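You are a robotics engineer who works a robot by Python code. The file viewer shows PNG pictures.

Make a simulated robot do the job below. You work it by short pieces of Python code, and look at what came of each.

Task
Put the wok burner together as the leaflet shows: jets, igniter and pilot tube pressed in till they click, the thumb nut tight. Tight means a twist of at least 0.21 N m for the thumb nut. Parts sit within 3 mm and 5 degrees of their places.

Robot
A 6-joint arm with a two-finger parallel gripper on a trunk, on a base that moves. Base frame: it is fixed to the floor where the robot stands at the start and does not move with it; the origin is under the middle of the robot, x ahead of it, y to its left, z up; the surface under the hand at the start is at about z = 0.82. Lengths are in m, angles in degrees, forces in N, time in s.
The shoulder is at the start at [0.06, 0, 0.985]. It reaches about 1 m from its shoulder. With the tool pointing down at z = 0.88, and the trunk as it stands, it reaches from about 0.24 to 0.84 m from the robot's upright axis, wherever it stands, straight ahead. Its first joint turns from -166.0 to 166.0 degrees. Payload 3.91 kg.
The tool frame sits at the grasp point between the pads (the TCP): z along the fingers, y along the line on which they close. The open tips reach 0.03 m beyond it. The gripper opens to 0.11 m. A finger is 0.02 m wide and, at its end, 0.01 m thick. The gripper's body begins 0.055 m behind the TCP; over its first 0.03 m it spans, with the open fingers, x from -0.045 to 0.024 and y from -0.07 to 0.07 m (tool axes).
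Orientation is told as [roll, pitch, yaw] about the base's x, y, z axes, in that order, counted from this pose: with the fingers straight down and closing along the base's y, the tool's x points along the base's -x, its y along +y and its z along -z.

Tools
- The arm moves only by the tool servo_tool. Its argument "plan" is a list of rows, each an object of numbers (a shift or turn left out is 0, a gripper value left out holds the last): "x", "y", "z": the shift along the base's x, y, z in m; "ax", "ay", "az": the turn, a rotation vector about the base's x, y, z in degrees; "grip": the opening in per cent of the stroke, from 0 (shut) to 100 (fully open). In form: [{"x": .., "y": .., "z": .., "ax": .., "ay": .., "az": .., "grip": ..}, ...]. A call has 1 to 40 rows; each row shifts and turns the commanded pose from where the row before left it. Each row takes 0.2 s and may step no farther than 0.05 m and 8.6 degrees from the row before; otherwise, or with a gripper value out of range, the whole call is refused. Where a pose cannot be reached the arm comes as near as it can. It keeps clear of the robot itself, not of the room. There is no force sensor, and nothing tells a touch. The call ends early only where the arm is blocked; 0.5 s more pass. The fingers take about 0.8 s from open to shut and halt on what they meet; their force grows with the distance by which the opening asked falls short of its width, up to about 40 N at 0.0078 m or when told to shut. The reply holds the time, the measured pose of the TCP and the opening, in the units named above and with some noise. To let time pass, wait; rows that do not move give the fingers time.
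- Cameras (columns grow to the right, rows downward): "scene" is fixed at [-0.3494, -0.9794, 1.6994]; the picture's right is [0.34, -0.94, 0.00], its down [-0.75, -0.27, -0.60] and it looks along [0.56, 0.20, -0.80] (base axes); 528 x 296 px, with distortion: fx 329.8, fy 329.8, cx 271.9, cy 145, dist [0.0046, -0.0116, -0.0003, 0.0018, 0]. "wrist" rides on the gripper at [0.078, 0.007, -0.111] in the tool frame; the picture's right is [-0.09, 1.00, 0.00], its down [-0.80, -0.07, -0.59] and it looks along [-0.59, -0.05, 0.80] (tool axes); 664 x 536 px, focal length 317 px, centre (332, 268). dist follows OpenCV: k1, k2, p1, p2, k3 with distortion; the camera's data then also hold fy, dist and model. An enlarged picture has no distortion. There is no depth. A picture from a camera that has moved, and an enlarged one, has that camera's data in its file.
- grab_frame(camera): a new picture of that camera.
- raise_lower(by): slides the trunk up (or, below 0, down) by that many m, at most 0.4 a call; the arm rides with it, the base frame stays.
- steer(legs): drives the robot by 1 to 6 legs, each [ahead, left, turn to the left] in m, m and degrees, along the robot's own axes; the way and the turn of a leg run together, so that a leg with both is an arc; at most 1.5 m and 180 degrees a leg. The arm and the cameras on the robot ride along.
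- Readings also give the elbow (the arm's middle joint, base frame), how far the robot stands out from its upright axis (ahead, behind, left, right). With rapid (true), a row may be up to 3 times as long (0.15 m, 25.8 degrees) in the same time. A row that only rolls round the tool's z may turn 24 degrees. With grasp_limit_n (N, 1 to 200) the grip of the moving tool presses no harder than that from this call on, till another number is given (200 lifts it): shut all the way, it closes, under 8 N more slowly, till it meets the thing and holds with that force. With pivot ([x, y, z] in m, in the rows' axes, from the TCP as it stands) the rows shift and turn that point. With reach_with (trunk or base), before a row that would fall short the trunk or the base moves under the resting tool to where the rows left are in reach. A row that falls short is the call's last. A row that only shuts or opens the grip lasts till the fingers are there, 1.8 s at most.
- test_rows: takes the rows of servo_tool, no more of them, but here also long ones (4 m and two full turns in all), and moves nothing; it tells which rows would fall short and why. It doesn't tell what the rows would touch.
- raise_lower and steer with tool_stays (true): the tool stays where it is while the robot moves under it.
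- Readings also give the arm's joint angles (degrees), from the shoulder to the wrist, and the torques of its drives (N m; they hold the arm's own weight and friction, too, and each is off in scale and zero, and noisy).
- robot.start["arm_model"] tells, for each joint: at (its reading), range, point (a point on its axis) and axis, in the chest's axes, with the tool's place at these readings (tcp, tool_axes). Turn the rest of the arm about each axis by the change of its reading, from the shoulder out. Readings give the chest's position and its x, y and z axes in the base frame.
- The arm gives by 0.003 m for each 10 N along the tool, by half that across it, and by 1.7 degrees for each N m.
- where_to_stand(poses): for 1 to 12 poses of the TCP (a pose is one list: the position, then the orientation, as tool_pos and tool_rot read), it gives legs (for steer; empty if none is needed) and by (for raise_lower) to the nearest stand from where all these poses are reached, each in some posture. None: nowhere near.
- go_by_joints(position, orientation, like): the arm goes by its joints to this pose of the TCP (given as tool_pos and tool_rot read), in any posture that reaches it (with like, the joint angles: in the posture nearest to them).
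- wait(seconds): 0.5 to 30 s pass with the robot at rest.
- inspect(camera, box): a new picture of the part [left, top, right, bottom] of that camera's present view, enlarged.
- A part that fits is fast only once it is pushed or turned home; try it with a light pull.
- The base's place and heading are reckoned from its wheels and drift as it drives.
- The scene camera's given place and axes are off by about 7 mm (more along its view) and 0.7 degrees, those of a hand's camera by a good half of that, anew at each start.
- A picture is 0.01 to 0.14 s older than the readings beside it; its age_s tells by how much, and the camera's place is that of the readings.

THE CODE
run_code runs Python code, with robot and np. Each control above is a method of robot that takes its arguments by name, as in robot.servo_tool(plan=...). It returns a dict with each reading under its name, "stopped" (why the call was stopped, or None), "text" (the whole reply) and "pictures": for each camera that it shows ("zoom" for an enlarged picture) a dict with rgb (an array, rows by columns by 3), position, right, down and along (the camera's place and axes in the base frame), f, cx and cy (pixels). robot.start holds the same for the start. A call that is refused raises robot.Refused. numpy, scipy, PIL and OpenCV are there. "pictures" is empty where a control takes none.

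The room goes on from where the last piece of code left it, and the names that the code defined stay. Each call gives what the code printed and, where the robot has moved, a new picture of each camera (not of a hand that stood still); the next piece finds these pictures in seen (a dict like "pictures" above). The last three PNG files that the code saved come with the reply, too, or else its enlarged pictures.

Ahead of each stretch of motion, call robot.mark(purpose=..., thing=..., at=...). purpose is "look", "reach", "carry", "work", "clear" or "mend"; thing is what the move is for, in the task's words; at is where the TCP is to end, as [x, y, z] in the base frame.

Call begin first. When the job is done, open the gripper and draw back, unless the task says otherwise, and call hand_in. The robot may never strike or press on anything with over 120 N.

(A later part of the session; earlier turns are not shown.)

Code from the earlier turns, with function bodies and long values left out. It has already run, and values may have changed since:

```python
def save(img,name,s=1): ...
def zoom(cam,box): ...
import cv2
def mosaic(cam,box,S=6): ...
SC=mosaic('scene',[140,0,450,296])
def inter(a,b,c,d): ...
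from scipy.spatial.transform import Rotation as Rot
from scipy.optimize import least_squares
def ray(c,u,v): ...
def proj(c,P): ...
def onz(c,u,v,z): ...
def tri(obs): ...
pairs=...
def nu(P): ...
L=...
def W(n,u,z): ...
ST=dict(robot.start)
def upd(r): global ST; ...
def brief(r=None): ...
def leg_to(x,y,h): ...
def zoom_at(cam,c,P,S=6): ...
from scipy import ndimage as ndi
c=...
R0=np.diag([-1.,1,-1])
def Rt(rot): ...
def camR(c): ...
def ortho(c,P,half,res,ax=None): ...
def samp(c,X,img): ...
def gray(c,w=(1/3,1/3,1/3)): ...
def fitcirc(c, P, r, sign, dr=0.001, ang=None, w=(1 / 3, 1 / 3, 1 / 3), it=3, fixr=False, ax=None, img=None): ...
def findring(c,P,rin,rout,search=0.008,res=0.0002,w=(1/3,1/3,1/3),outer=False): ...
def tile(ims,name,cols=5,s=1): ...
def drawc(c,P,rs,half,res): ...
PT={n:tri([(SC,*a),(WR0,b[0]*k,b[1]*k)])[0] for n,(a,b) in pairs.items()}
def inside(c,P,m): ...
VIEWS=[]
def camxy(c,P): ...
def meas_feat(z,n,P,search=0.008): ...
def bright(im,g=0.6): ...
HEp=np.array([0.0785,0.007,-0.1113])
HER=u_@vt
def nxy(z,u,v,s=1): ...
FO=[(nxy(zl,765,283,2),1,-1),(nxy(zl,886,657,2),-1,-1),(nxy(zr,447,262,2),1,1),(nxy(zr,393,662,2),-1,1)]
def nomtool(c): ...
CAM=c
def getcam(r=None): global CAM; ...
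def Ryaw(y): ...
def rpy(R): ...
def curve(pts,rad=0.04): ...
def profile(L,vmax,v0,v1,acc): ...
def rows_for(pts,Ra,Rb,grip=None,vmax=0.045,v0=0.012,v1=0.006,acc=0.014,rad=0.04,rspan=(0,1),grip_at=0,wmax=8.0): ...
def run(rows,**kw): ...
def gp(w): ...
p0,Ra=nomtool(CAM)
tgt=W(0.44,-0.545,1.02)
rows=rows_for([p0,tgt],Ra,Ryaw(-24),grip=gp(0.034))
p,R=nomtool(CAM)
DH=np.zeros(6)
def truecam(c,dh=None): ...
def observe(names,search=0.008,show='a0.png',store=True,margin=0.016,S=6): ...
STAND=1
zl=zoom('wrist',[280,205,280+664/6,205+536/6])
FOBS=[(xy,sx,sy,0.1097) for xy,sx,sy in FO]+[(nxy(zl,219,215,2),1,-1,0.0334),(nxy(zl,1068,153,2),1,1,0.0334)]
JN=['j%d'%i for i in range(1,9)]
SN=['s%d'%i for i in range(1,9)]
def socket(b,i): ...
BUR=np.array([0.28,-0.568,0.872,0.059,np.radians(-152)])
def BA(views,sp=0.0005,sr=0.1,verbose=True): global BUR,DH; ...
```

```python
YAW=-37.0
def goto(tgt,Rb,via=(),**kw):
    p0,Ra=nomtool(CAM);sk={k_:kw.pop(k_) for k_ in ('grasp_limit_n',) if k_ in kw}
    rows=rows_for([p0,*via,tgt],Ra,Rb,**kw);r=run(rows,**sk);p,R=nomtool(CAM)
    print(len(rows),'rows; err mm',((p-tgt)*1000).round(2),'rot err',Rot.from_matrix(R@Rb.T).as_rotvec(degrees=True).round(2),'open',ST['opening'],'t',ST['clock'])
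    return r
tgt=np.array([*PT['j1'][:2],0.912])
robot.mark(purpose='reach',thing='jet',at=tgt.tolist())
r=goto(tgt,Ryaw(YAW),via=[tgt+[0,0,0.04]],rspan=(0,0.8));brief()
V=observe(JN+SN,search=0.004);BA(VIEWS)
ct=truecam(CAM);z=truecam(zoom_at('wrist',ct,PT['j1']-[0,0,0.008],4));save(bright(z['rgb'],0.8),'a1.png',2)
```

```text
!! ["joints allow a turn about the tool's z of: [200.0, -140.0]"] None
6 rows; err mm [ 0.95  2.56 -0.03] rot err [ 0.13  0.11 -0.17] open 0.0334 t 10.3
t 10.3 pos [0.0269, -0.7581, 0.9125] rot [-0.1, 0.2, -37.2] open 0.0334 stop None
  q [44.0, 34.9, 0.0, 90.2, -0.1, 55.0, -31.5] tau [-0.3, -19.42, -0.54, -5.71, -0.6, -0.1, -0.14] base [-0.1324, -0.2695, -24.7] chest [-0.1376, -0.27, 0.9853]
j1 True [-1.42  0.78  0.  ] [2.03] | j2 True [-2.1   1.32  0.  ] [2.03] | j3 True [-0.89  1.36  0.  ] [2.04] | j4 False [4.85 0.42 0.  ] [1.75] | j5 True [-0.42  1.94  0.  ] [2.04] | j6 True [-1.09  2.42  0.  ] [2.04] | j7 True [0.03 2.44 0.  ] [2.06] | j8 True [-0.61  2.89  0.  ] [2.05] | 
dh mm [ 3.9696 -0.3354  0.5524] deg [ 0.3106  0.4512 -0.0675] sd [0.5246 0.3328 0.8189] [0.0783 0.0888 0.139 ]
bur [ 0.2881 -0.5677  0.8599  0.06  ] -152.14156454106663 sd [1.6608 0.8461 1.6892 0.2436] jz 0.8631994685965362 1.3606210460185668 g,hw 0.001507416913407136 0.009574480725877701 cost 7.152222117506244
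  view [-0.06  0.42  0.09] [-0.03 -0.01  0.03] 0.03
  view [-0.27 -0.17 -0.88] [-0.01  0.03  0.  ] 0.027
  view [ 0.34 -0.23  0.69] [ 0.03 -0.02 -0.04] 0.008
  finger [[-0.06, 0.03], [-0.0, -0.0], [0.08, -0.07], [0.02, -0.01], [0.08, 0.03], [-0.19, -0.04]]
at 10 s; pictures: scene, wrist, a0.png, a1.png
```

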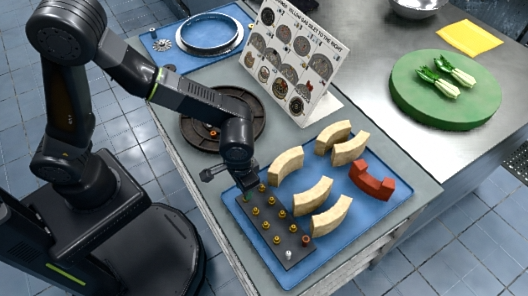

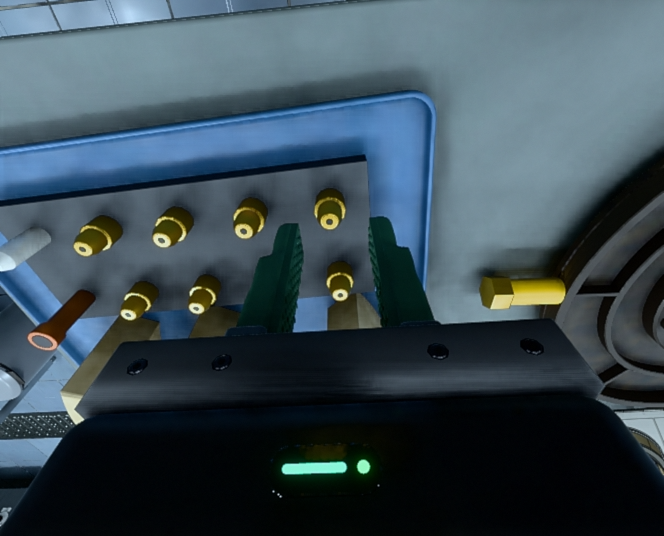

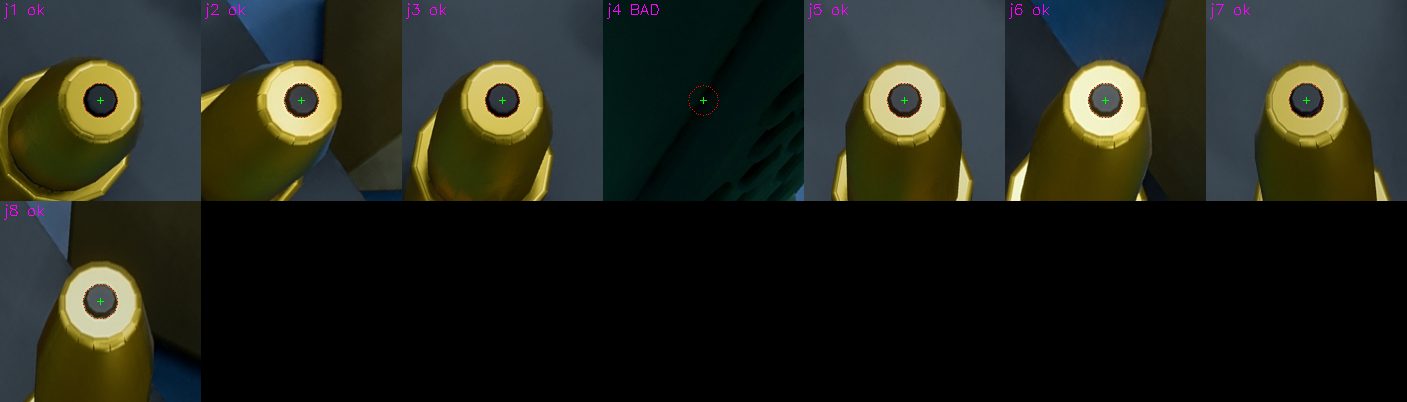

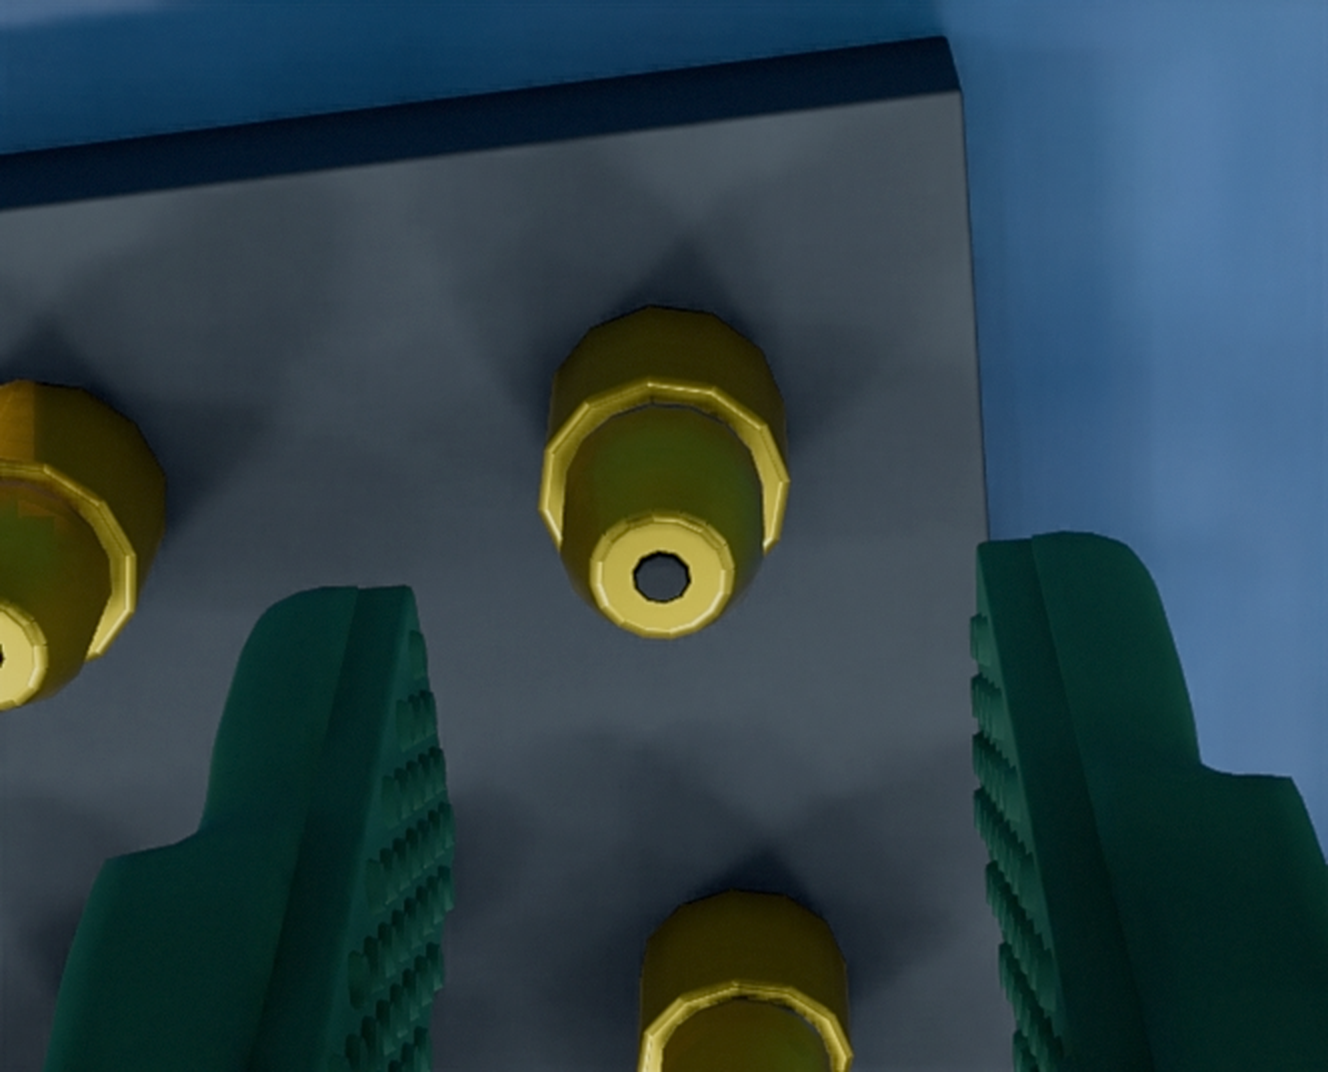

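```python
print(CAM['position'],seen['wrist']['position'],z['position'],ct['position'],getcam()['position'])
AM=robot.start['arm_model']
def fk(st):
    q=np.array(st['joint angles'])-np.array(AM['at']);R=np.eye(3);t=np.zeros(3)
    for i in range(7):
        ax=np.array(AM['axis'][i])
        if np.linalg.norm(ax)<0.5: continue
        Ri=Rot.from_rotvec(ax/np.linalg.norm(ax)*np.radians(q[i])).as_matrix();pi=np.array(AM['point'][i])
        t=t+R@(pi-Ri@pi);R=R@Ri
    p=R@np.array(AM['tcp'])+t;C=np.array(st['chest axes']).T
    return np.array(st['chest position'])+C@p
for V in VIEWS:
    p,R=nomtool(V['c']);print(p,(p+V['dv'][:3]),V['st']['tool_pos'],fk(V['st']),rpy(R),V['st']['tool_rot'])
def corrcam(c,dv):
    p,R=nomtool(c);d=truecam(c);Rd=Rot.from_rotvec(dv[3:]).as_matrix()
    d['position']=p+dv[:3]+Rd@(d['position']-p)
    for k_ in('right','down','along'): d[k_]=Rd@d[k_]
    return d
zr_=zoom_at('wrist',truecam(CAM),PT['j1']-[0,0,0.008],4);zc=corrcam(zr_,VIEWS[-1]['dv'])
def on_axis(c,P,pix):
    # circle on a vertical axis through P: height and radius from pixels on it
    def f(x): return [np.linalg.norm(onz(c,u,v,x[0])[:2]-P[:2])-x[1] for u,v in pix]
    s=least_squares(f,[P[2]-0.01,0.009],x_scale=0.001);return s.x,np.abs(s.fun).max()*1000
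print('shoulder',on_axis(zc,PT['j1'],np.array([(540,510),(545,450),(585,400),(650,380),(717,387),(767,423),(790,481),(781,540)])/2))
print('bottom',on_axis(zc,PT['j1'],np.array([(556,372),(594,324),(655,305),(717,314),(765,349),(785,410)])/2))
print(PT['j1'])
```

```text
[-0.0322 -0.7051  1.0235] [-0.0322 -0.7051  1.0235] [-0.0356 -0.703   1.023 ] [-0.0356 -0.703   1.023 ] [-0.0322 -0.7051  1.0235]
[-0.0089 -0.5958  1.1598] [-0.009  -0.5953  1.1599] [-0.0093, -0.5948, 1.1585] [-0.0068 -0.5934  1.1605] [-0.1655 -0.0051 -0.031 ] [-0.1, 0.0, 0.1]
[ 0.0209 -0.702   1.0194] [ 0.0206 -0.7022  1.0185] [0.0213, -0.7021, 1.0191] [ 0.0218 -0.6998  1.0197] [  0.2562  -0.0861 -23.7939] [0.2, -0.1, -23.8]
[ 0.0259 -0.7579  0.912 ] [ 0.0263 -0.7581  0.9127] [0.0269, -0.7581, 0.9125] [ 0.0275 -0.7559  0.9137] [  0.0389   0.1618 -37.1697] [-0.1, 0.2, -37.2]
shoulder (array([0.8502, 0.0095]), np.float64(0.20476226869365655))
bottom (array([0.8361, 0.0095]), np.float64(0.17707758163118884))
[ 0.0254 -0.7612  0.8632]
at 10 s; pictures: 114_zoom.png
```

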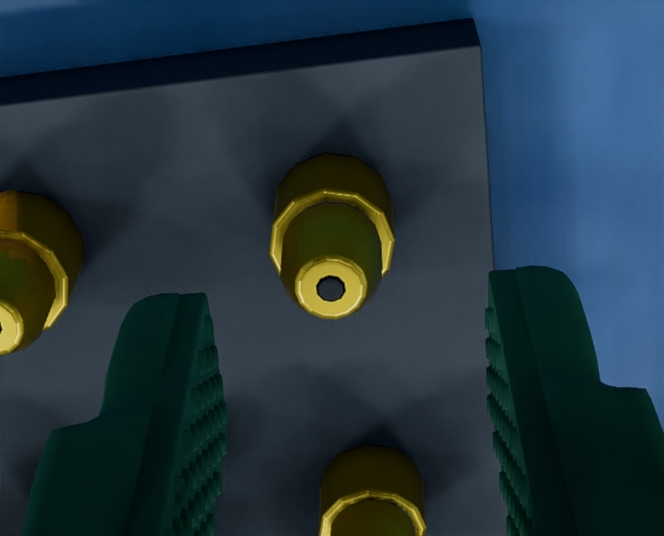

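```python
CMDp=np.array([-0.0089,-0.5958,1.1598])+(W(0.44,-0.545,1.02)-nomtool(VIEWS[0]['c'])[0])+(tgt-nomtool(VIEWS[1]['c'])[0])
R_0=nomtool(VIEWS[0]['c'])[1];R_1=nomtool(VIEWS[1]['c'])[1]
CMDR=Ryaw(YAW)@R_1.T@Ryaw(-24)
print(CMDp,rpy(CMDR))
_run=run
TRK=[]
def run(rows,**kw):
    global CMDp,CMDR
    r=upd(robot.servo_tool(plan=rows,**kw));getcam(r)
    for w in rows:
        CMDp=CMDp+np.array([w.get(k_,0) for k_ in 'xyz']);CMDR=Rot.from_rotvec([w.get(k_,0) for k_ in('ax','ay','az')],degrees=True).as_matrix()@CMDR
    extra=[l for l in r['text'].split('\n') if l.split(':')[0] not in ('clock','tool_pos','tool_rot','opening','joint angles','joint torques','elbow','trunk travel left (down, up)','robot x, y, heading','stands out','chest position','chest axes',"joints allow a turn about the tool's z of")]
    if extra or r['stopped']: print('!!',extra,r['stopped'])
    p,R=nomtool(CAM);TRK.append((CMDp.copy(),p,np.array(r['tool_pos'])))
    print(f"[{len(rows)} rows t={r['clock']}] cmd",CMDp,'meas-cmd',((p-CMDp)*1000).round(1),((np.array(r['tool_pos'])-CMDp)*1000).round(1),'rot',Rot.from_matrix(R@CMDR.T).as_rotvec(degrees=True).round(2),'open',r['opening'],'tau',r['joint torques'])
    return r
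def goto(tgt,Rb=None,via=(),extra=(),**kw):
    sk={k_:kw.pop(k_) for k_ in ('grasp_limit_n',) if k_ in kw}
    rows=rows_for([CMDp,*via,tgt],CMDR,CMDR if Rb is None else Rb,**kw)+list(extra);return run(rows,**sk)
ZG=0.869
tgt=np.array([*PT['j1'][:2],ZG])-np.array([0.0005,0.0002,0])
robot.mark(purpose='reach',thing='jet',at=tgt.tolist())
r=goto(tgt,Ryaw(YAW),via=[tgt+[0,0,0.03]],rad=0.01,vmax=0.02,v0=0.01,v1=0.004,acc=0.008)
V=observe(JN,search=0.004);BA(VIEWS)
p,R=nomtool(CAM);print('jet in tool',R.T@(PT['j1']-p-V['dv'][:3])*1000)
```

```text
[ 0.0254 -0.7586  0.9126] [ -0.2565   0.0851 -37.2065]
[4 rows t=11.5] cmd [ 0.0249 -0.7614  0.869 ] meas-cmd [ 0.9  2.2 -1.3] [ 0.5  2.2 -0.6] rot [ 0.07  0.05 -0.17] open 0.0334 tau [0.52, -20.12, -0.51, -5.24, -0.51, -0.11, -0.09]
j1 True [0.5  0.08 0.  ] [2.09] | j2 False [-5.42 -1.81  0.  ] [2.01] | j3 True [ 0.47 -0.02  0.  ] [2.1] | j4 False [-1.03  0.06  0.  ] [2.09] | j5 True [ 0.4  -0.17  0.  ] [2.11] | j6 False [ 1.29 -5.36  0.  ] [1.89] | j7 True [ 0.3 -0.4  0. ] [2.15] | j8 True [ 0.48 -0.72  0.  ] [2.16] | 
dh mm [ 3.8939 -0.4532  0.533 ] deg [ 0.2869  0.478  -0.1009] sd [0.5077 0.3092 0.8086] [0.0706 0.0794 0.1354]
bur [ 0.2879 -0.5676  0.8601  0.06  ] -152.11021203315622 sd [1.5151 0.7947 1.5103 0.2192] jz 0.8633468899201024 1.071136888019518 g,hw 0.001493184674736034 0.009571024666254747 cost 7.994908041211631
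  view [-0.01  0.38  0.09] [-0.05 -0.03  0.03] 0.031
  view [-0.16 -0.12 -0.82] [-0.03  0.02  0.  ] 0.028
  view [ 0.47 -0.14  0.79] [ 0.   -0.03 -0.03] 0.007
  view [-0.26 -0.1  -0.08] [0.08 0.02 0.  ] 0.009
  finger [[-0.06, 0.01], [-0.02, -0.02], [0.09, -0.05], [0.02, 0.0], [0.1, 0.02], [-0.18, -0.03]]
jet in tool [-1.0627 -1.4345  4.2565]
at 12 s; pictures: scene, wrist, a0.png
```

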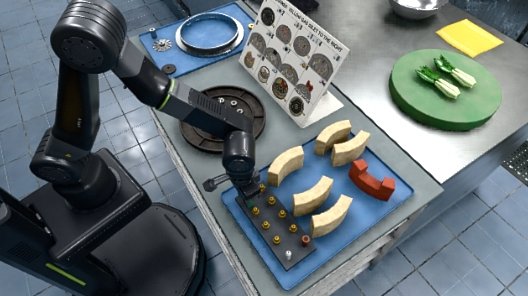

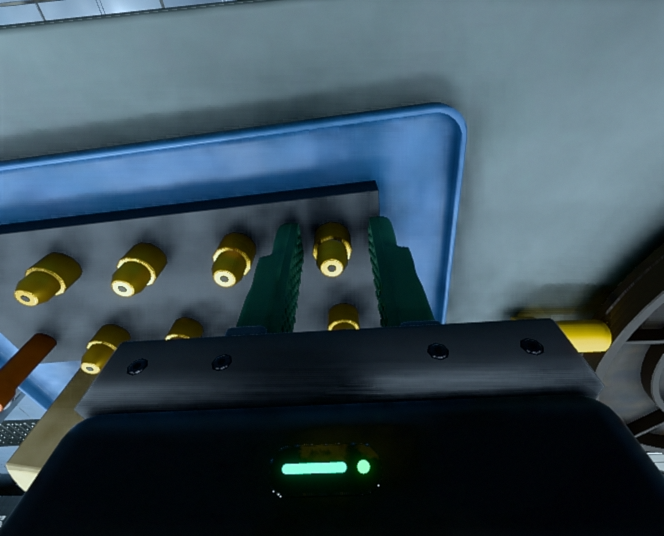

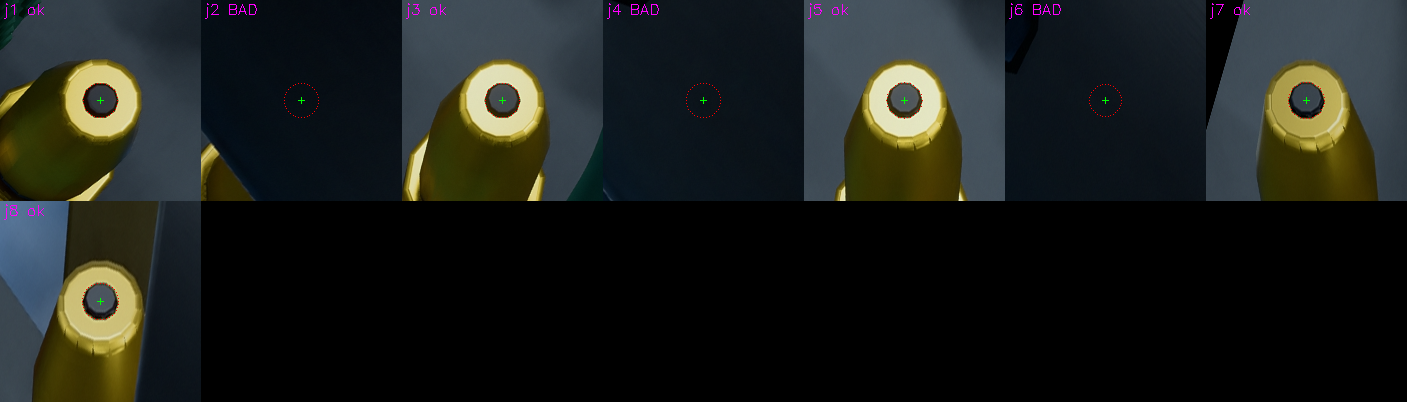

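```python
r=run([dict(grip=gp(0.025)),dict(),dict()])
V=observe(['j1','j3','j5','j7','j8'],search=0.003,show=None);BA(VIEWS)
p,R=nomtool(CAM);print('jet in tool',R.T@(PT['j1']-p-V['dv'][:3])*1000);brief()
```

```text
[3 rows t=12.7] cmd [ 0.0249 -0.7614  0.869 ] meas-cmd [ 0.6  2.1 -1. ] [ 0.3  2.1 -0.4] rot [ 0.13  0.06 -0.17] open 0.0246 tau [-0.16, -19.78, -0.47, -5.5, -0.52, -0.04, -0.11]
j1 True [ 0.51 -0.04  0.  ] [2.09] | j3 True [ 0.5  -0.08  0.  ] [2.09] | j5 True [ 0.47 -0.14  0.  ] [2.1] | j7 True [ 0.42 -0.26  0.  ] [2.14] | j8 True [ 0.5  -0.42  0.  ] [2.15] | 
dh mm [ 3.8653 -0.5202  0.5342] deg [ 0.2759  0.4868 -0.1234] sd [0.4991 0.2952 0.8032] [0.0657 0.0733 0.1335]
bur [ 0.288  -0.5675  0.8601  0.06  ] -152.08767717433696 sd [1.4744 0.7722 1.4642 0.2131] jz 0.8633554878661073 0.9882143819066197 g,hw 0.0014833443787393343 0.009569390252526079 cost 8.509329078834833
  view [0.03 0.36 0.1 ] [-0.05 -0.04  0.03] 0.032
  view [-0.08 -0.12 -0.8 ] [-0.04  0.01  0.  ] 0.028
  view [ 0.59 -0.13  0.82] [-0.01 -0.03 -0.03] 0.006
  view [-0.14 -0.08 -0.06] [0.06 0.02 0.01] 0.008
  view [-0.34 -0.   -0.06] [0.05 0.01 0.  ] 0.006
  finger [[-0.05, -0.01], [-0.02, -0.03], [0.1, -0.03], [0.02, 0.02], [0.11, 0.02], [-0.18, -0.03]]
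jet in tool [-1.4877 -1.142   4.6079]
t 12.7 pos [0.0252, -0.7593, 0.8686] rot [0.0, 0.2, -37.2] open 0.0246 stop None
  q [44.2, 39.4, 0.0, 91.8, -0.1, 48.9, -31.8] tau [-0.16, -19.78, -0.47, -5.5, -0.52, -0.04, -0.11] base [-0.1324, -0.2695, -24.7] chest [-0.1374, -0.2706, 0.9848]
at 13 s; pictures: scene, wrist, 130_zoom.png, 131_zoom.png, 132_zoom.png
```

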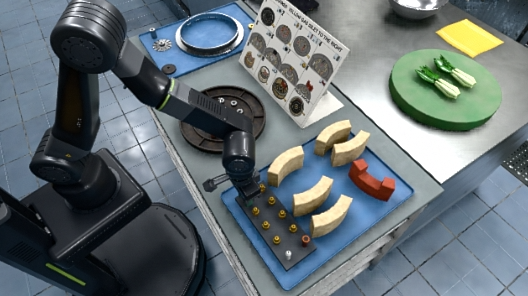

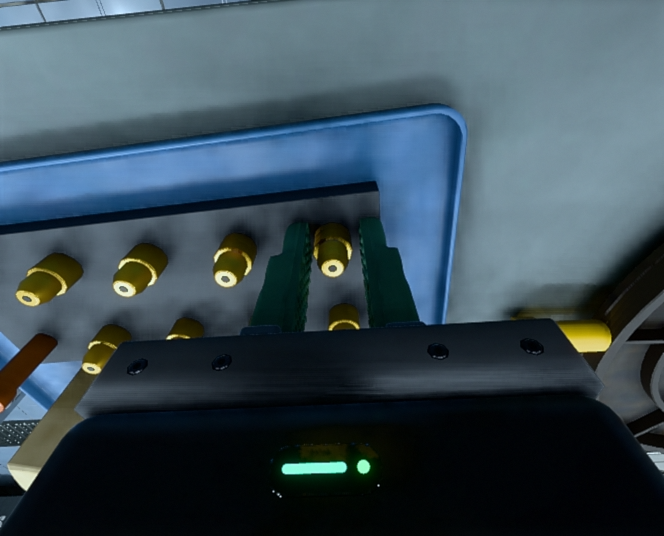

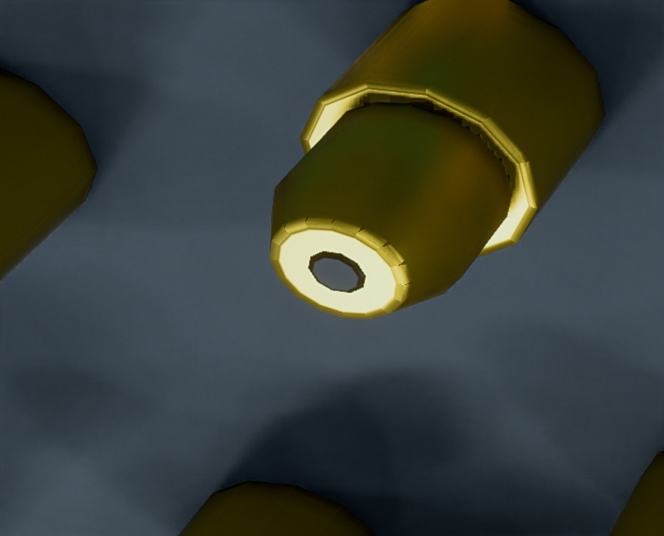

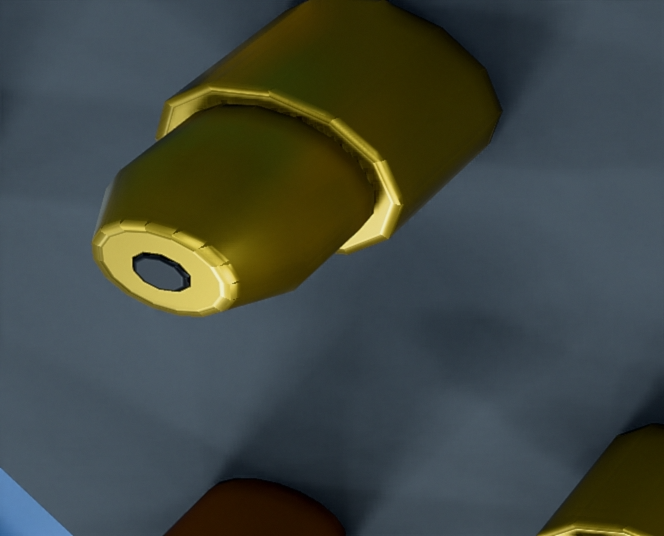

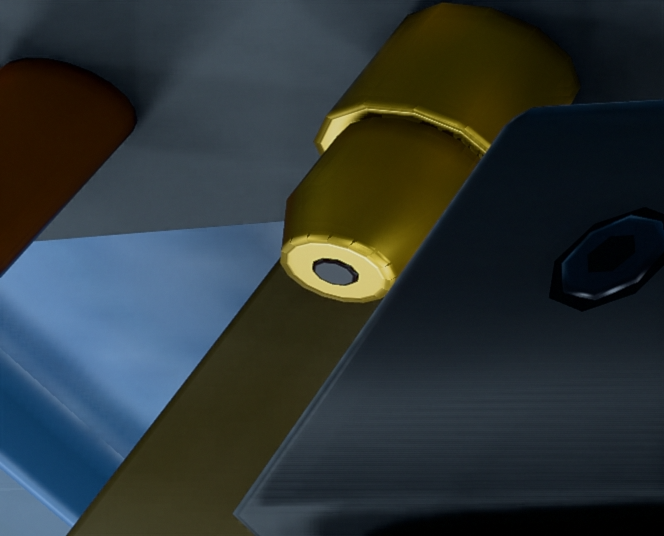

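```python
d=PT['j1']-p-V['dv'][:3];print(d*1000)
robot.mark(purpose='reach',thing='jet',at=(CMDp+[d[0],d[1],0]).tolist())
r=run([dict(x=float(d[0]),y=float(d[1])),dict(),dict(grip=0)])
V=observe(['j3','j5','j7','j8'],search=0.003,show='a0.png');BA(VIEWS,verbose=False);print(V['dv'][:3]*1000)
p,R=nomtool(CAM);print('jet in tool',R.T@(PT['j1']-p-V['dv'][:3])*1000);brief()
zr_=zoom_at('wrist',truecam(CAM),PT['j1']-[0,0,0.008],4);zc=corrcam(zr_,V['dv'])
Q,rs,ok=meas_feat(zc,'j',PT['j1'],0.003);print((Q-PT['j1'])*1000,rs,ok)
save(bright(zc['rgb'],0.8),'a1.png',2)
```

```text
[ 0.4908 -1.7986 -4.6125]
[3 rows t=13.7] cmd [ 0.0254 -0.7632  0.869 ] meas-cmd [-0.4  1.3 -1.1] [ 0.5  1.3 -0.7] rot [-0.24 -0.04 -0.13] open 0.0172 tau [-0.01, -20.5, -0.3, -5.29, -0.56, 0.01, -0.12]
j3 True [-0.29 -0.51  0.  ] [2.09] | j5 True [-0.31 -0.63  0.  ] [2.1] | j7 True [-0.35 -0.82  0.  ] [2.14] | j8 True [-0.21 -0.83  0.  ] [2.14] | 
[ 0.2957  0.2282 -0.1508]
jet in tool [0.1799 0.5523 4.2136]
t 13.7 pos [0.0259, -0.7619, 0.8683] rot [-0.2, -0.2, -37.2] open 0.0172 stop None
  q [44.3, 39.5, 0.0, 91.6, -0.1, 48.5, -31.9] tau [-0.01, -20.5, -0.3, -5.29, -0.56, 0.01, -0.12] base [-0.1324, -0.2695, -24.7] chest [-0.1373, -0.2706, 0.9848]
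[-0.4165 -0.2069  0.    ] [np.float64(0.0020700104250853313)] True
at 14 s; pictures: scene, wrist, a0.png, a1.png
```

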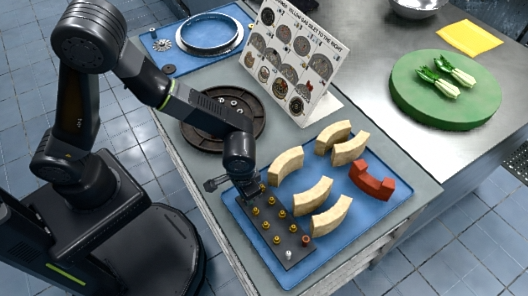

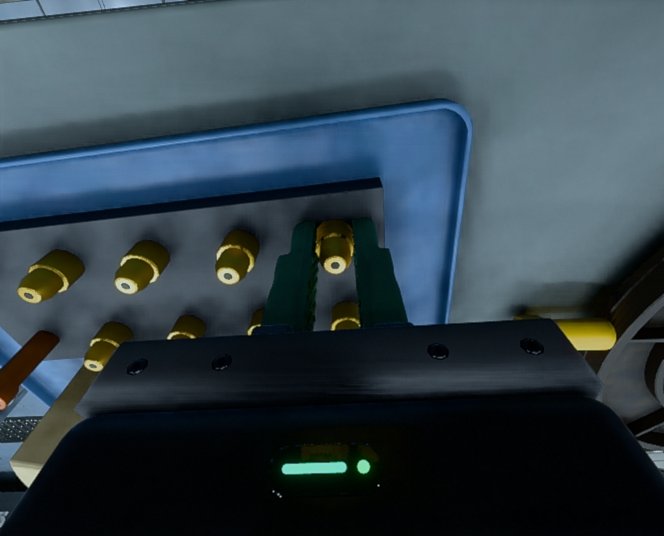

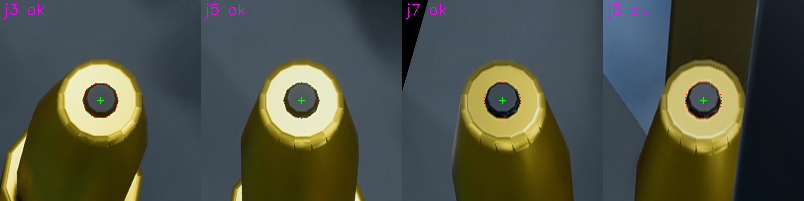

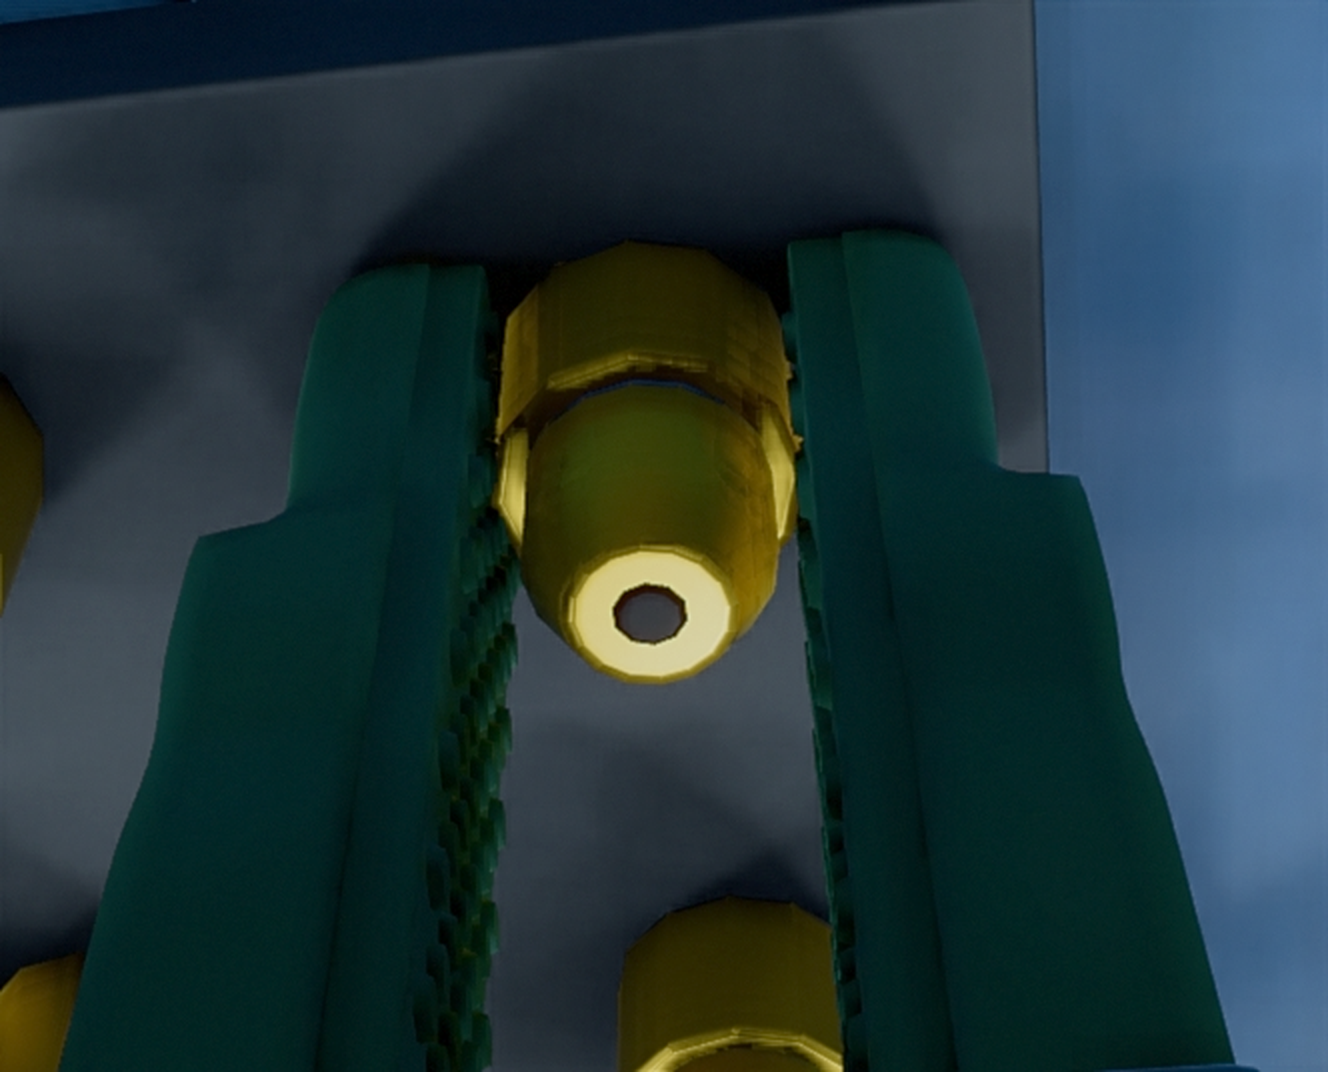

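```python
def truetool(dv=None,c=None):
    p,R=nomtool(CAM if c is None else c)
    return (p,R) if dv is None else (p+dv[:3],Rot.from_rotvec(dv[3:]).as_matrix()@R)
p,R=truetool(V['dv']);HELD=R.T@(Q-p);HAX=R.T@np.array([0,0,-1.]);print('held top',HELD*1000,HAX)
DS=np.zeros(6)
def scam(c,ds=None):
    ds=DS if ds is None else ds;Rd=Rot.from_rotvec(ds[3:]).as_matrix();d=dict(c);d['position']=np.array(c['position'])+ds[:3]
    for k_ in('right','down','along'): d[k_]=Rd@np.array(c[k_])
    return d
def fit_scene(obs):
    def f(x): 
        cc=scam(SC,x);return np.r_[np.concatenate([(proj(cc,P)-uv)/0.7 for P,uv in obs]),x[:3]/0.01,x[3:]/np.radians(0.8)]
    s=least_squares(f,DS,x_scale=0.001);return s.x,s.fun[:-6].reshape(-1,2)*0.7
DS,e=fit_scene([(PT[n],np.array(pairs[n][0])+0.5) for n in JN+SN]);print(DS[:3],np.degrees(DS[3:]),np.abs(e).max())
SCOBS={}
cc=scam(SC)
for n in JN+SN:
    Q_,rs,ok=meas_feat(cc,n,PT[n],0.002);SCOBS[n]=proj(cc,Q_)
DS,e=fit_scene([(PT[n],SCOBS[n]) for n in JN+SN]);print(DS[:3],np.degrees(DS[3:]),np.abs(e).max(),e.std())
cc=scam(SC)
def zfor(c,xy,uv):
    s=least_squares(lambda z:proj(c,np.array([*xy,z[0]]))-uv,[0.87],x_scale=0.001);return s.x[0],s.fun
print('stud top',zfor(cc,BUR[:2],(476,591)),'base',zfor(cc,BUR[:2],(494,692)))
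for n in SN: print(n,PT[n],nu(PT[n]))
for n,(u,v,z_) in L.items():
    P=onz(cc,u,v,z_);print(n,nu(P),end='; ')
```

```text
held top [0.3878 0.1337 4.2142] [0.0033 0.0025 1.    ]
[-0.0037  0.0019  0.001 ] [-0.1789  0.7364 -0.2921] 1.0168257846912638
[-0.0058  0.0008 -0.0025] [-0.1082  0.5332 -0.2497] 3.6139224932906586 0.7127915613512257
stud top (np.float64(0.930217125242582), array([ 0.4638, -0.0857])) base (np.float64(0.8487312103530353), array([ 1.1112, -0.2054]))
s1 [ 0.2348 -0.5956  0.8602] [ 0.547  -0.3328  0.8602]
s2 [ 0.2305 -0.5499  0.8602] [ 0.5159 -0.2989  0.8602]
s3 [ 0.2597 -0.5146  0.8602] [ 0.5179 -0.2531  0.8602]
s4 [ 0.3054 -0.5102  0.8602] [ 0.5517 -0.222   0.8602]
s5 [ 0.3408 -0.5395  0.8602] [ 0.5975 -0.2239  0.8602]
s6 [ 0.3451 -0.5852  0.8602] [ 0.6286 -0.2578  0.8602]
s7 [ 0.3159 -0.6206  0.8602] [ 0.6267 -0.3036  0.8602]
s8 [ 0.2702 -0.6249  0.8602] [ 0.5929 -0.3347  0.8602]
stud [ 0.5669 -0.2911  0.864 ]; nut [0.9288 0.1279 0.835 ]; disc [0.5496 0.2168 0.845 ]; cap [0.5154 0.0685 0.835 ]; ring [0.7436 0.1596 0.86  ]; b1 [ 0.6311 -0.5578  0.9   ]; b2 [ 0.8119 -0.5565  0.9   ]; b3 [ 0.8284 -0.6397  0.9   ]; b4 [ 0.6358 -0.707   0.9   ]; b5 [ 0.6406 -0.7806  0.9   ]; red [ 0.7982 -0.7561  0.875 ]; leafBL [ 0.7695 -0.0371  0.82  ]; leafBR [ 0.78  -0.457  0.82 ]; j1 [ 0.4784 -0.5955  0.872 ]; j8 [ 0.5389 -0.7413  0.872 ]; pilot [ 0.5417 -0.7903  0.888 ]; corner [ 0.9948 -0.8775  0.82  ]; inlet [ 0.5607 -0.4744  0.84  ];
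at 14 s; pictures: none, as the robot has not moved
```

```python
DS,e=fit_scene([(PT[n],np.array(pairs[n][0])+0.5) for n in JN+SN])
def carry(tgt,zc,Rb=None,up=0.025,down=0.015,**kw):
    a=np.array([*CMDp[:2],zc]);b=np.array([*tgt[:2],zc])
    kw.setdefault('v0',0.01);kw.setdefault('v1',0.005)
    return goto(tgt,Rb,via=[a,b],rad=[max(0.01,zc-CMDp[2]-up),max(0.01,zc-tgt[2]-down)],**kw)
tgt=np.array([*PT['s7'][:2],0.915])
robot.mark(purpose='carry',thing='jet',at=tgt.tolist())
r=carry(tgt,0.965)
V=observe(SN,search=0.004);BA(VIEWS)
cs=scam(r['pictures']['scene']);zs=scam(zoom_at('scene',cs,tgt-[0,0,0.04]));save(bright(zs['rgb'],0.8),'a2.png',2.5)
zr_=zoom_at('wrist',truecam(CAM),tgt-[0,0,0.03],4);zc=corrcam(zr_,V['dv']);save(bright(zc['rgb'],0.8),'a1.png',2)
```

```text
[13 rows t=17.4] cmd [ 0.3159 -0.6206  0.915 ] meas-cmd [1.2 1.5 1.3] [0.6 1.5 1.7] rot [-0.28 -0.   -0.06] open 0.0172 tau [0.5, -21.01, -0.36, -6.32, -0.67, 0.08, -0.14]
s1 True [ 0.37 -0.95  0.  ] [5.45 9.72] | s4 True [ 0.86 -0.27  0.  ] [5.45 9.65] | s5 True [ 0.66 -0.23  0.  ] [5.45 9.95] | s6 False [ 0.36 -0.54  0.  ] [5.43 9.74] | s7 True [ 0.73 -0.59  0.  ] [5.32 9.98] | s8 True [ 0.55 -0.71  0.  ] [5.45 9.95] | 
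dh mm [ 3.9593 -0.3674  0.6163] deg [ 0.2733  0.44   -0.0195] sd [0.4944 0.252  0.7981] [0.0619 0.0654 0.0887]
bur [ 0.2883 -0.568   0.8603  0.06  ] -152.166620604055 sd [0.6651 0.5139 0.9264 0.1006] jz 0.8634187315446652 0.9366196400145778 g,hw 0.001475122681587065 0.009571674227188527 cost 15.075137454645333
  view [0.02 0.41 0.21] [-0.07 -0.04  0.04] 0.033
  view [-0.12 -0.17 -0.67] [-0.03  0.01  0.01] 0.025
  view [ 0.54 -0.22  0.91] [ 0.   -0.02 -0.03] 0.007
  view [-0.17 -0.19  0.04] [0.08 0.03 0.01] 0.01
  view [-0.37 -0.11  0.04] [0.06 0.02 0.01] 0.008
  view [ 0.34  0.18 -0.12] [ 0.03 -0.02 -0.03] 0.006
  view [-0.18  0.12 -0.29] [-0.04 -0.03 -0.06] 0.126
  finger [[-0.06, 0.08], [0.01, 0.05], [0.08, -0.13], [0.03, -0.07], [0.09, 0.05], [-0.21, -0.06]]
Traceback (most recent call last):
  File "code22", line 10, in <module>
    cs=scam(r['pictures']['scene']);zs=scam(zoom_at('scene',cs,tgt-[0,0,0.04]));save(bright(zs['rgb'],0.8),'a2.png',2.5)
            ~~~~~~~~~~~~~^^^^^^^^^
KeyError: 'scene'
at 17 s; pictures: scene, wrist, a0.png
```

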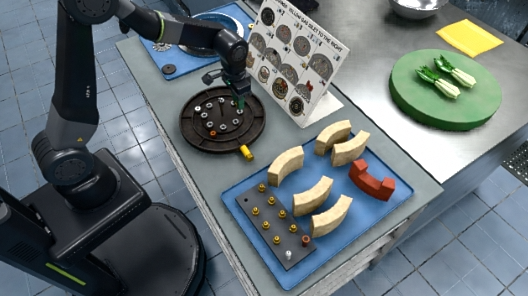

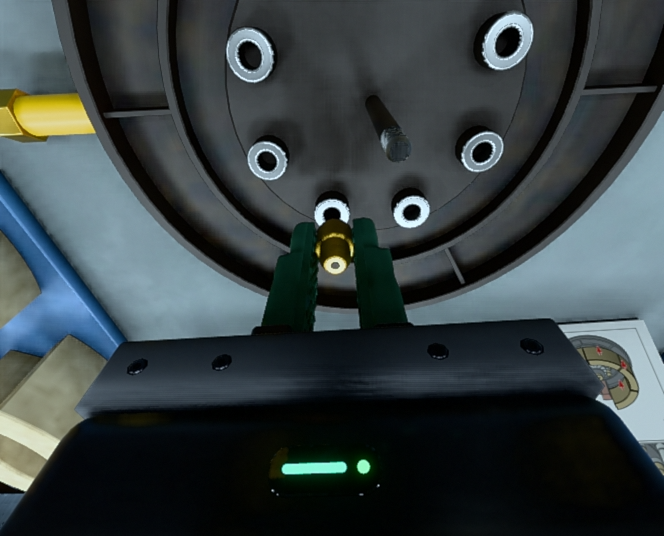

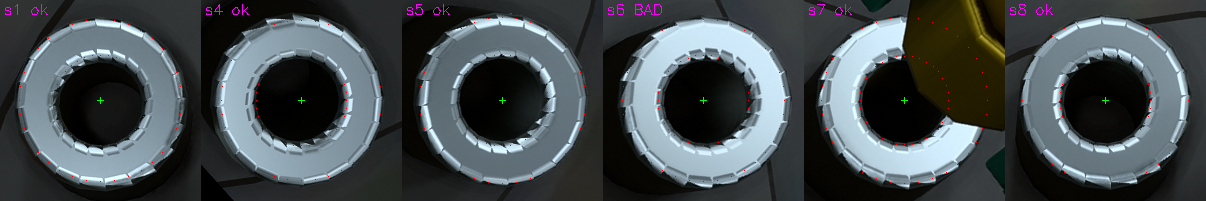

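```python
def sock_img(z,P):
    g=gray(z);a=np.radians(np.arange(0,360,5));D=np.stack([np.cos(a),np.sin(a),0*a],1)
    top=np.median(samp(z,P+0.0077*D,g));bg=np.median(samp(z,P+0.0115*D,g))
    return ndi.gaussian_filter(np.minimum(z['rgb'].astype(float).mean(2),bg+0.55*(top-bg)),1.0)
def meas_feat(z,n,P,search=0.008):
    if n[0]=='j':
        Q,s=findring(z,P,0.002,0.0045,search=search);Q,r,e=fitcirc(z,Q,0.002,1,0.0007);rs=[r];ok=(e<0.00008 and abs(r-0.00205)<0.0003 and s>25)
    elif n[0]=='s':
        Q,s=findring(z,P,0.0053,0.0099,outer=True,search=search);img=sock_img(z,Q)
        Q1,r1,e1=fitcirc(z,Q,0.0053,1,0.0007,img=img);Q,r,e=fitcirc(z,Q,0.0099,-1,0.0008,img=img);rs=[r1,r,np.linalg.norm(Q-Q1)]
        ok=(e<0.00018 and np.linalg.norm(Q-Q1)<0.0005 and abs(r-0.0099)<0.0006 and s>40)
        if ok: Q=(2*Q+Q1)/3
    return Q,rs,ok
VIEWS.pop()
V=observe(SN,search=0.004);BA(VIEWS)
SCAM=scam(robot.start['pictures']['scene'])
zs=scam(zoom_at('scene',SCAM,tgt-[0,0,0.04]));save(bright(zs['rgb'],0.8),'a2.png',2.5)
zr_=zoom_at('wrist',truecam(CAM),tgt-[0,0,0.03],4);zc=corrcam(zr_,V['dv']);save(bright(zc['rgb'],0.8),'a1.png',2)
p,R=truetool(V['dv']);Q,rs,ok=meas_feat(zc,'j',p+R@HELD,0.002);print('held',R.T@(Q-p)*1000,ok,'sock in tool',R.T@(PT['s7']-p)*1000)
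```

```text
s1 True [ 0.04 -0.19  0.  ] [5.39 9.98 0.01] | s4 True [0.07 0.07 0.  ] [5.4  9.95 0.03] | s5 True [0.14 0.05 0.  ] [ 5.16 10.01  0.17] | s6 True [0.2  0.05 0.  ] [5.41 9.97 0.03] | s7 True [ 0.17 -0.07  0.  ] [ 5.26 10.    0.26] | s8 True [ 0.17 -0.19  0.  ] [ 5.23 10.    0.11] | 
dh mm [ 3.9297 -0.3996  0.5711] deg [ 0.2689  0.4576 -0.0335] sd [0.4928 0.2504 0.7969] [0.0614 0.0646 0.0883]
bur [ 0.2883 -0.5679  0.8603  0.06  ] -152.15090440017087 sd [0.661  0.5108 0.9226 0.1002] jz 0.8634240425407749 0.9359760924260615 g,hw 0.0014865228636368666 0.009571753387665825 cost 10.233456581848024
  view [0.02 0.39 0.22] [-0.07 -0.05  0.04] 0.034
  view [-0.12 -0.17 -0.67] [-0.04  0.01  0.02] 0.025
  view [ 0.54 -0.21  0.91] [-0.   -0.02 -0.02] 0.007
  view [-0.18 -0.18  0.03] [0.07 0.03 0.02] 0.009
  view [-0.38 -0.09  0.03] [0.05 0.02 0.02] 0.007
  view [ 0.34  0.19 -0.12] [ 0.02 -0.02 -0.03] 0.005
  view [-0.17  0.1  -0.27] [-0.01 -0.02 -0.07] 0.027
  finger [[-0.06, 0.07], [0.01, 0.04], [0.08, -0.12], [0.03, -0.06], [0.09, 0.05], [-0.2, -0.05]]
held [0.3594 0.1335 4.2143] True sock in tool [-0.5883 -1.7176 55.71  ]
at 17 s; pictures: a0.png, a2.png, a1.png
```

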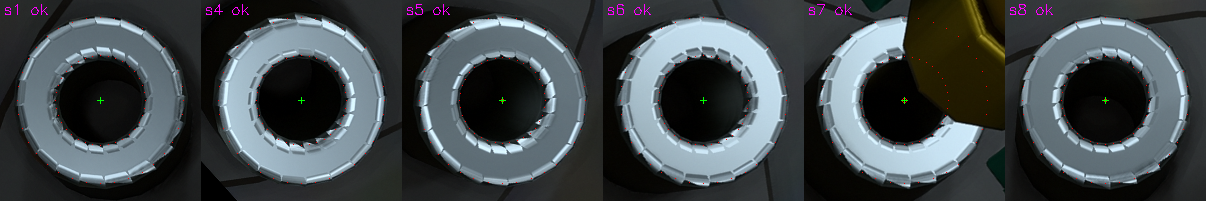

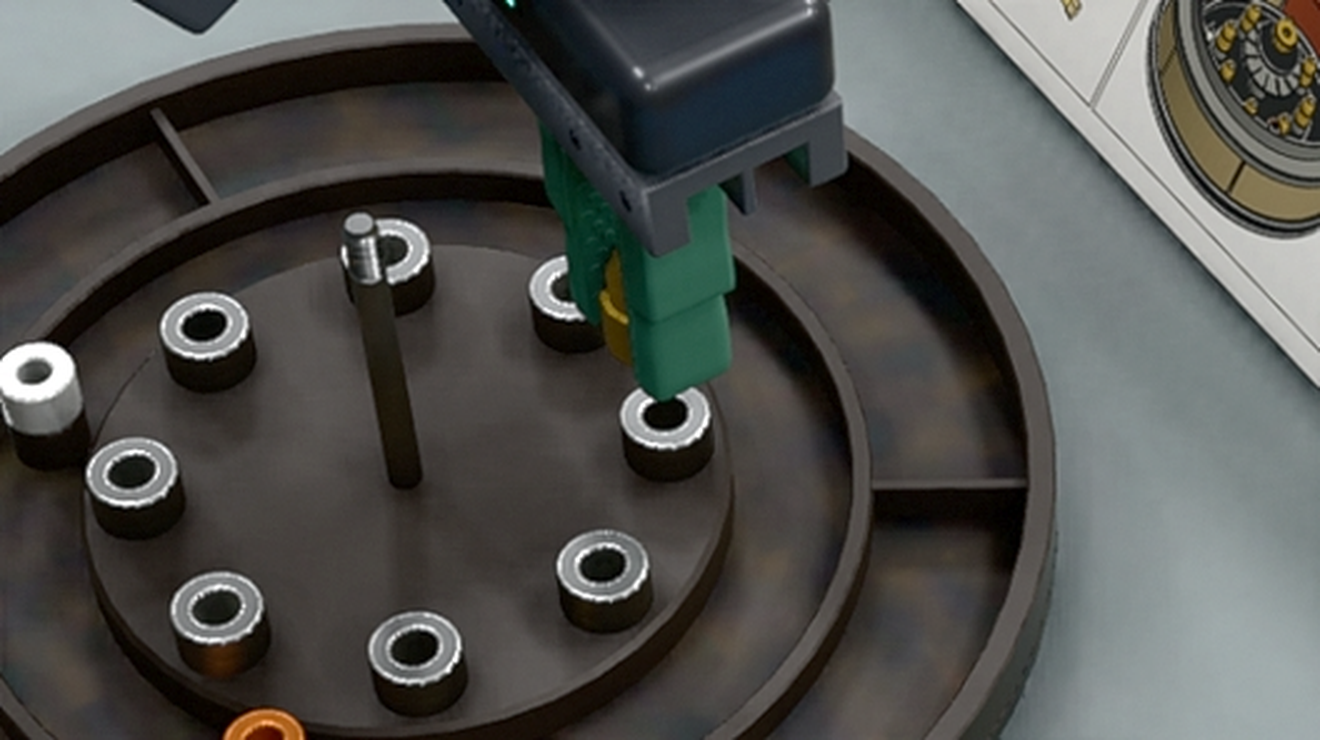

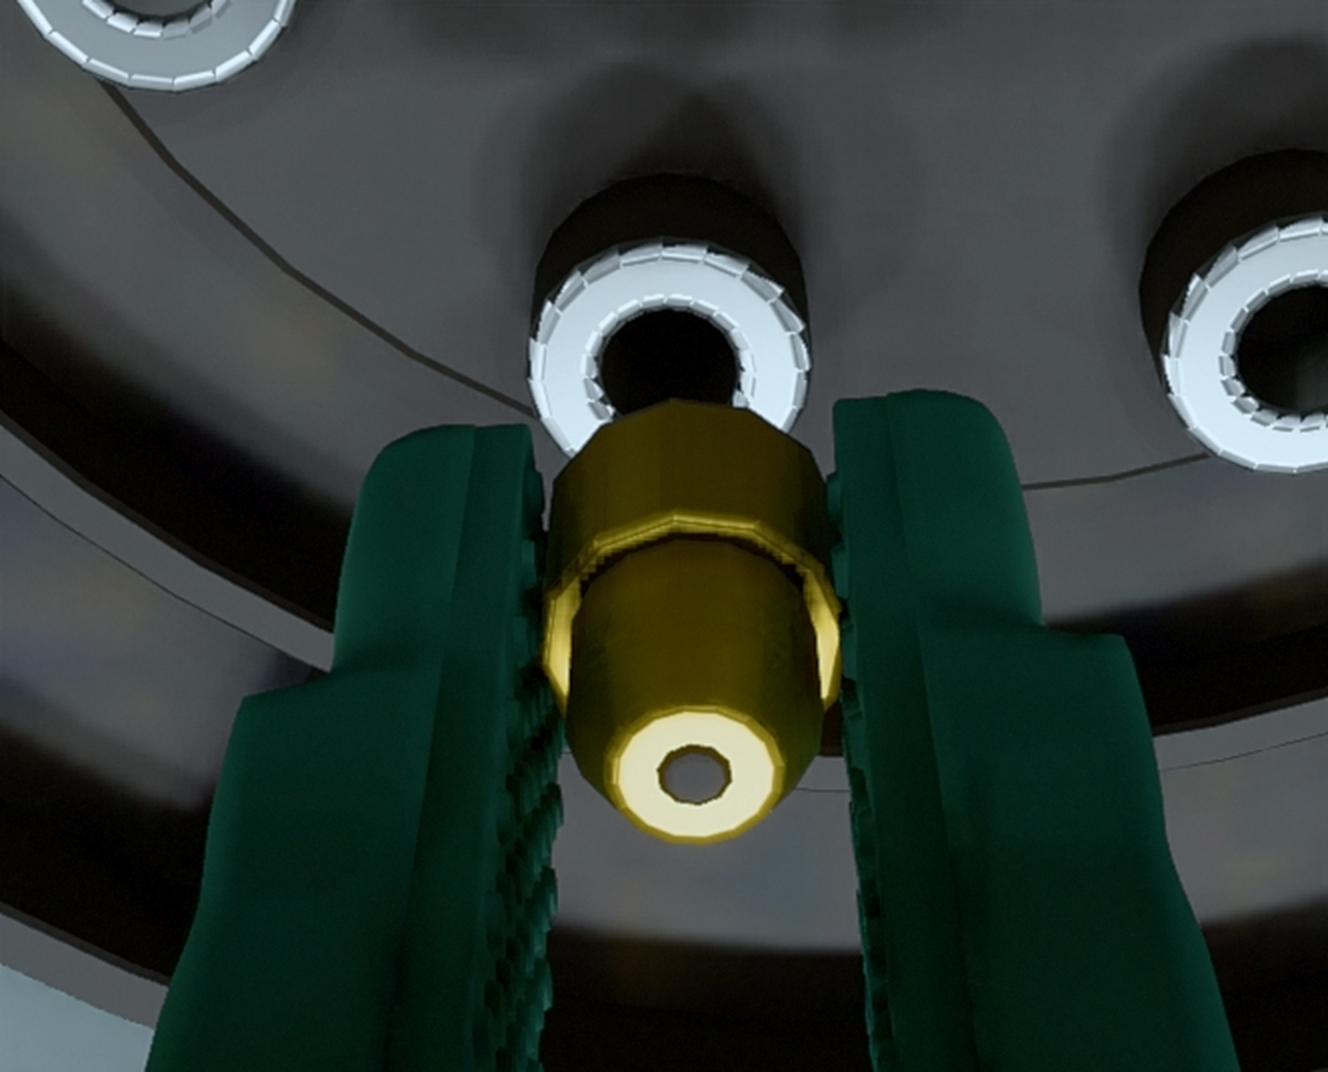

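```python
def pnp(V,sp=0.0006,sr=0.08):
    Rh=Rot.from_rotvec(DH[3:]).as_matrix()@HER;ph=HEp+DH[:3];p0,R0_=nomtool(V['c'])
    def f(d):
        p=p0+d[:3];R=Rot.from_rotvec(d[3:]).as_matrix()@R0_;pc=p+R@ph;Rc=R@Rh;res=[]
        for n,xy in V['obs'].items():
            q=Rc.T@(PT[n]-pc);res+=list((q[:2]/q[2]-xy)*q[2]/0.0001)
        return np.r_[res,d[:3]/sp,d[3:]/np.radians(sr)]
    s=least_squares(f,np.zeros(6),x_scale=0.001,loss='soft_l1',f_scale=1.5);V['dv']=s.x
    print('  pnp n',len(V['obs']),(s.x[:3]*1000).round(2),np.degrees(s.x[3:]).round(2),'rms mm',round(float(np.sqrt(np.mean(s.fun[:-6]**2)))*0.1,3) if V['obs'] else None)
    return s.x
def held_top(dv,guess=None):
    p,R=truetool(dv);g=HELD if guess is None else guess
    z=corrcam(zoom_at('wrist',truecam(CAM),p+R@(g+[0,0,0.01]),4),dv)
    Q,rs,ok=meas_feat(z,'j',p+R@g,0.004);return R.T@(Q-p),ok,z
def tip_err(S,dv,L_=0.037):
    p,R=truetool(dv);tip=p+R@(HELD+HAX*L_);return S-tip
e=tip_err(PT['s7'],V['dv']);print(e*1000)
tgt=CMDp+e+[0,0,0.004]
robot.mark(purpose='carry',thing='jet',at=tgt.tolist())
r=goto(tgt,via=[tgt+[0,0,0.006]],rad=0.003,vmax=0.006,v0=0.005,v1=0.003,acc=0.003)
V=observe(['s1','s4','s5','s6','s8'],search=0.003);pnp(V);e=tip_err(PT['s7'],V['dv']);print(e*1000)
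```

```text
[ -0.2933  -2.2855 -14.4848]
[3 rows t=18.1] cmd [ 0.3156 -0.6229  0.9045] meas-cmd [ 0.9  1.4 -0.2] [ 2.4  1.  -0.6] rot [-0.23 -0.02 -0.15] open 0.0172 tau [0.81, -20.71, -0.58, -6.45, -0.71, -0.02, -0.15]
s1 True [-0.69  0.02  0.  ] [5.34 9.88 0.02] | s4 True [-1.13 -0.57  0.  ] [5.35 9.87 0.04] | s5 True [-1.4  -0.39  0.  ] [5.12 9.94 0.14] | s6 True [-1.48 -0.    0.  ] [5.37 9.89 0.02] | s8 True [-0.97  0.26  0.  ] [5.28 9.9  0.04] | 
  pnp n 5 [0.82 0.18 1.08] [ 0.   -0.01  0.01] rms mm 0.026
[-0.731  -0.0162 -3.9069]
at 18 s; pictures: scene, wrist, a0.png
```

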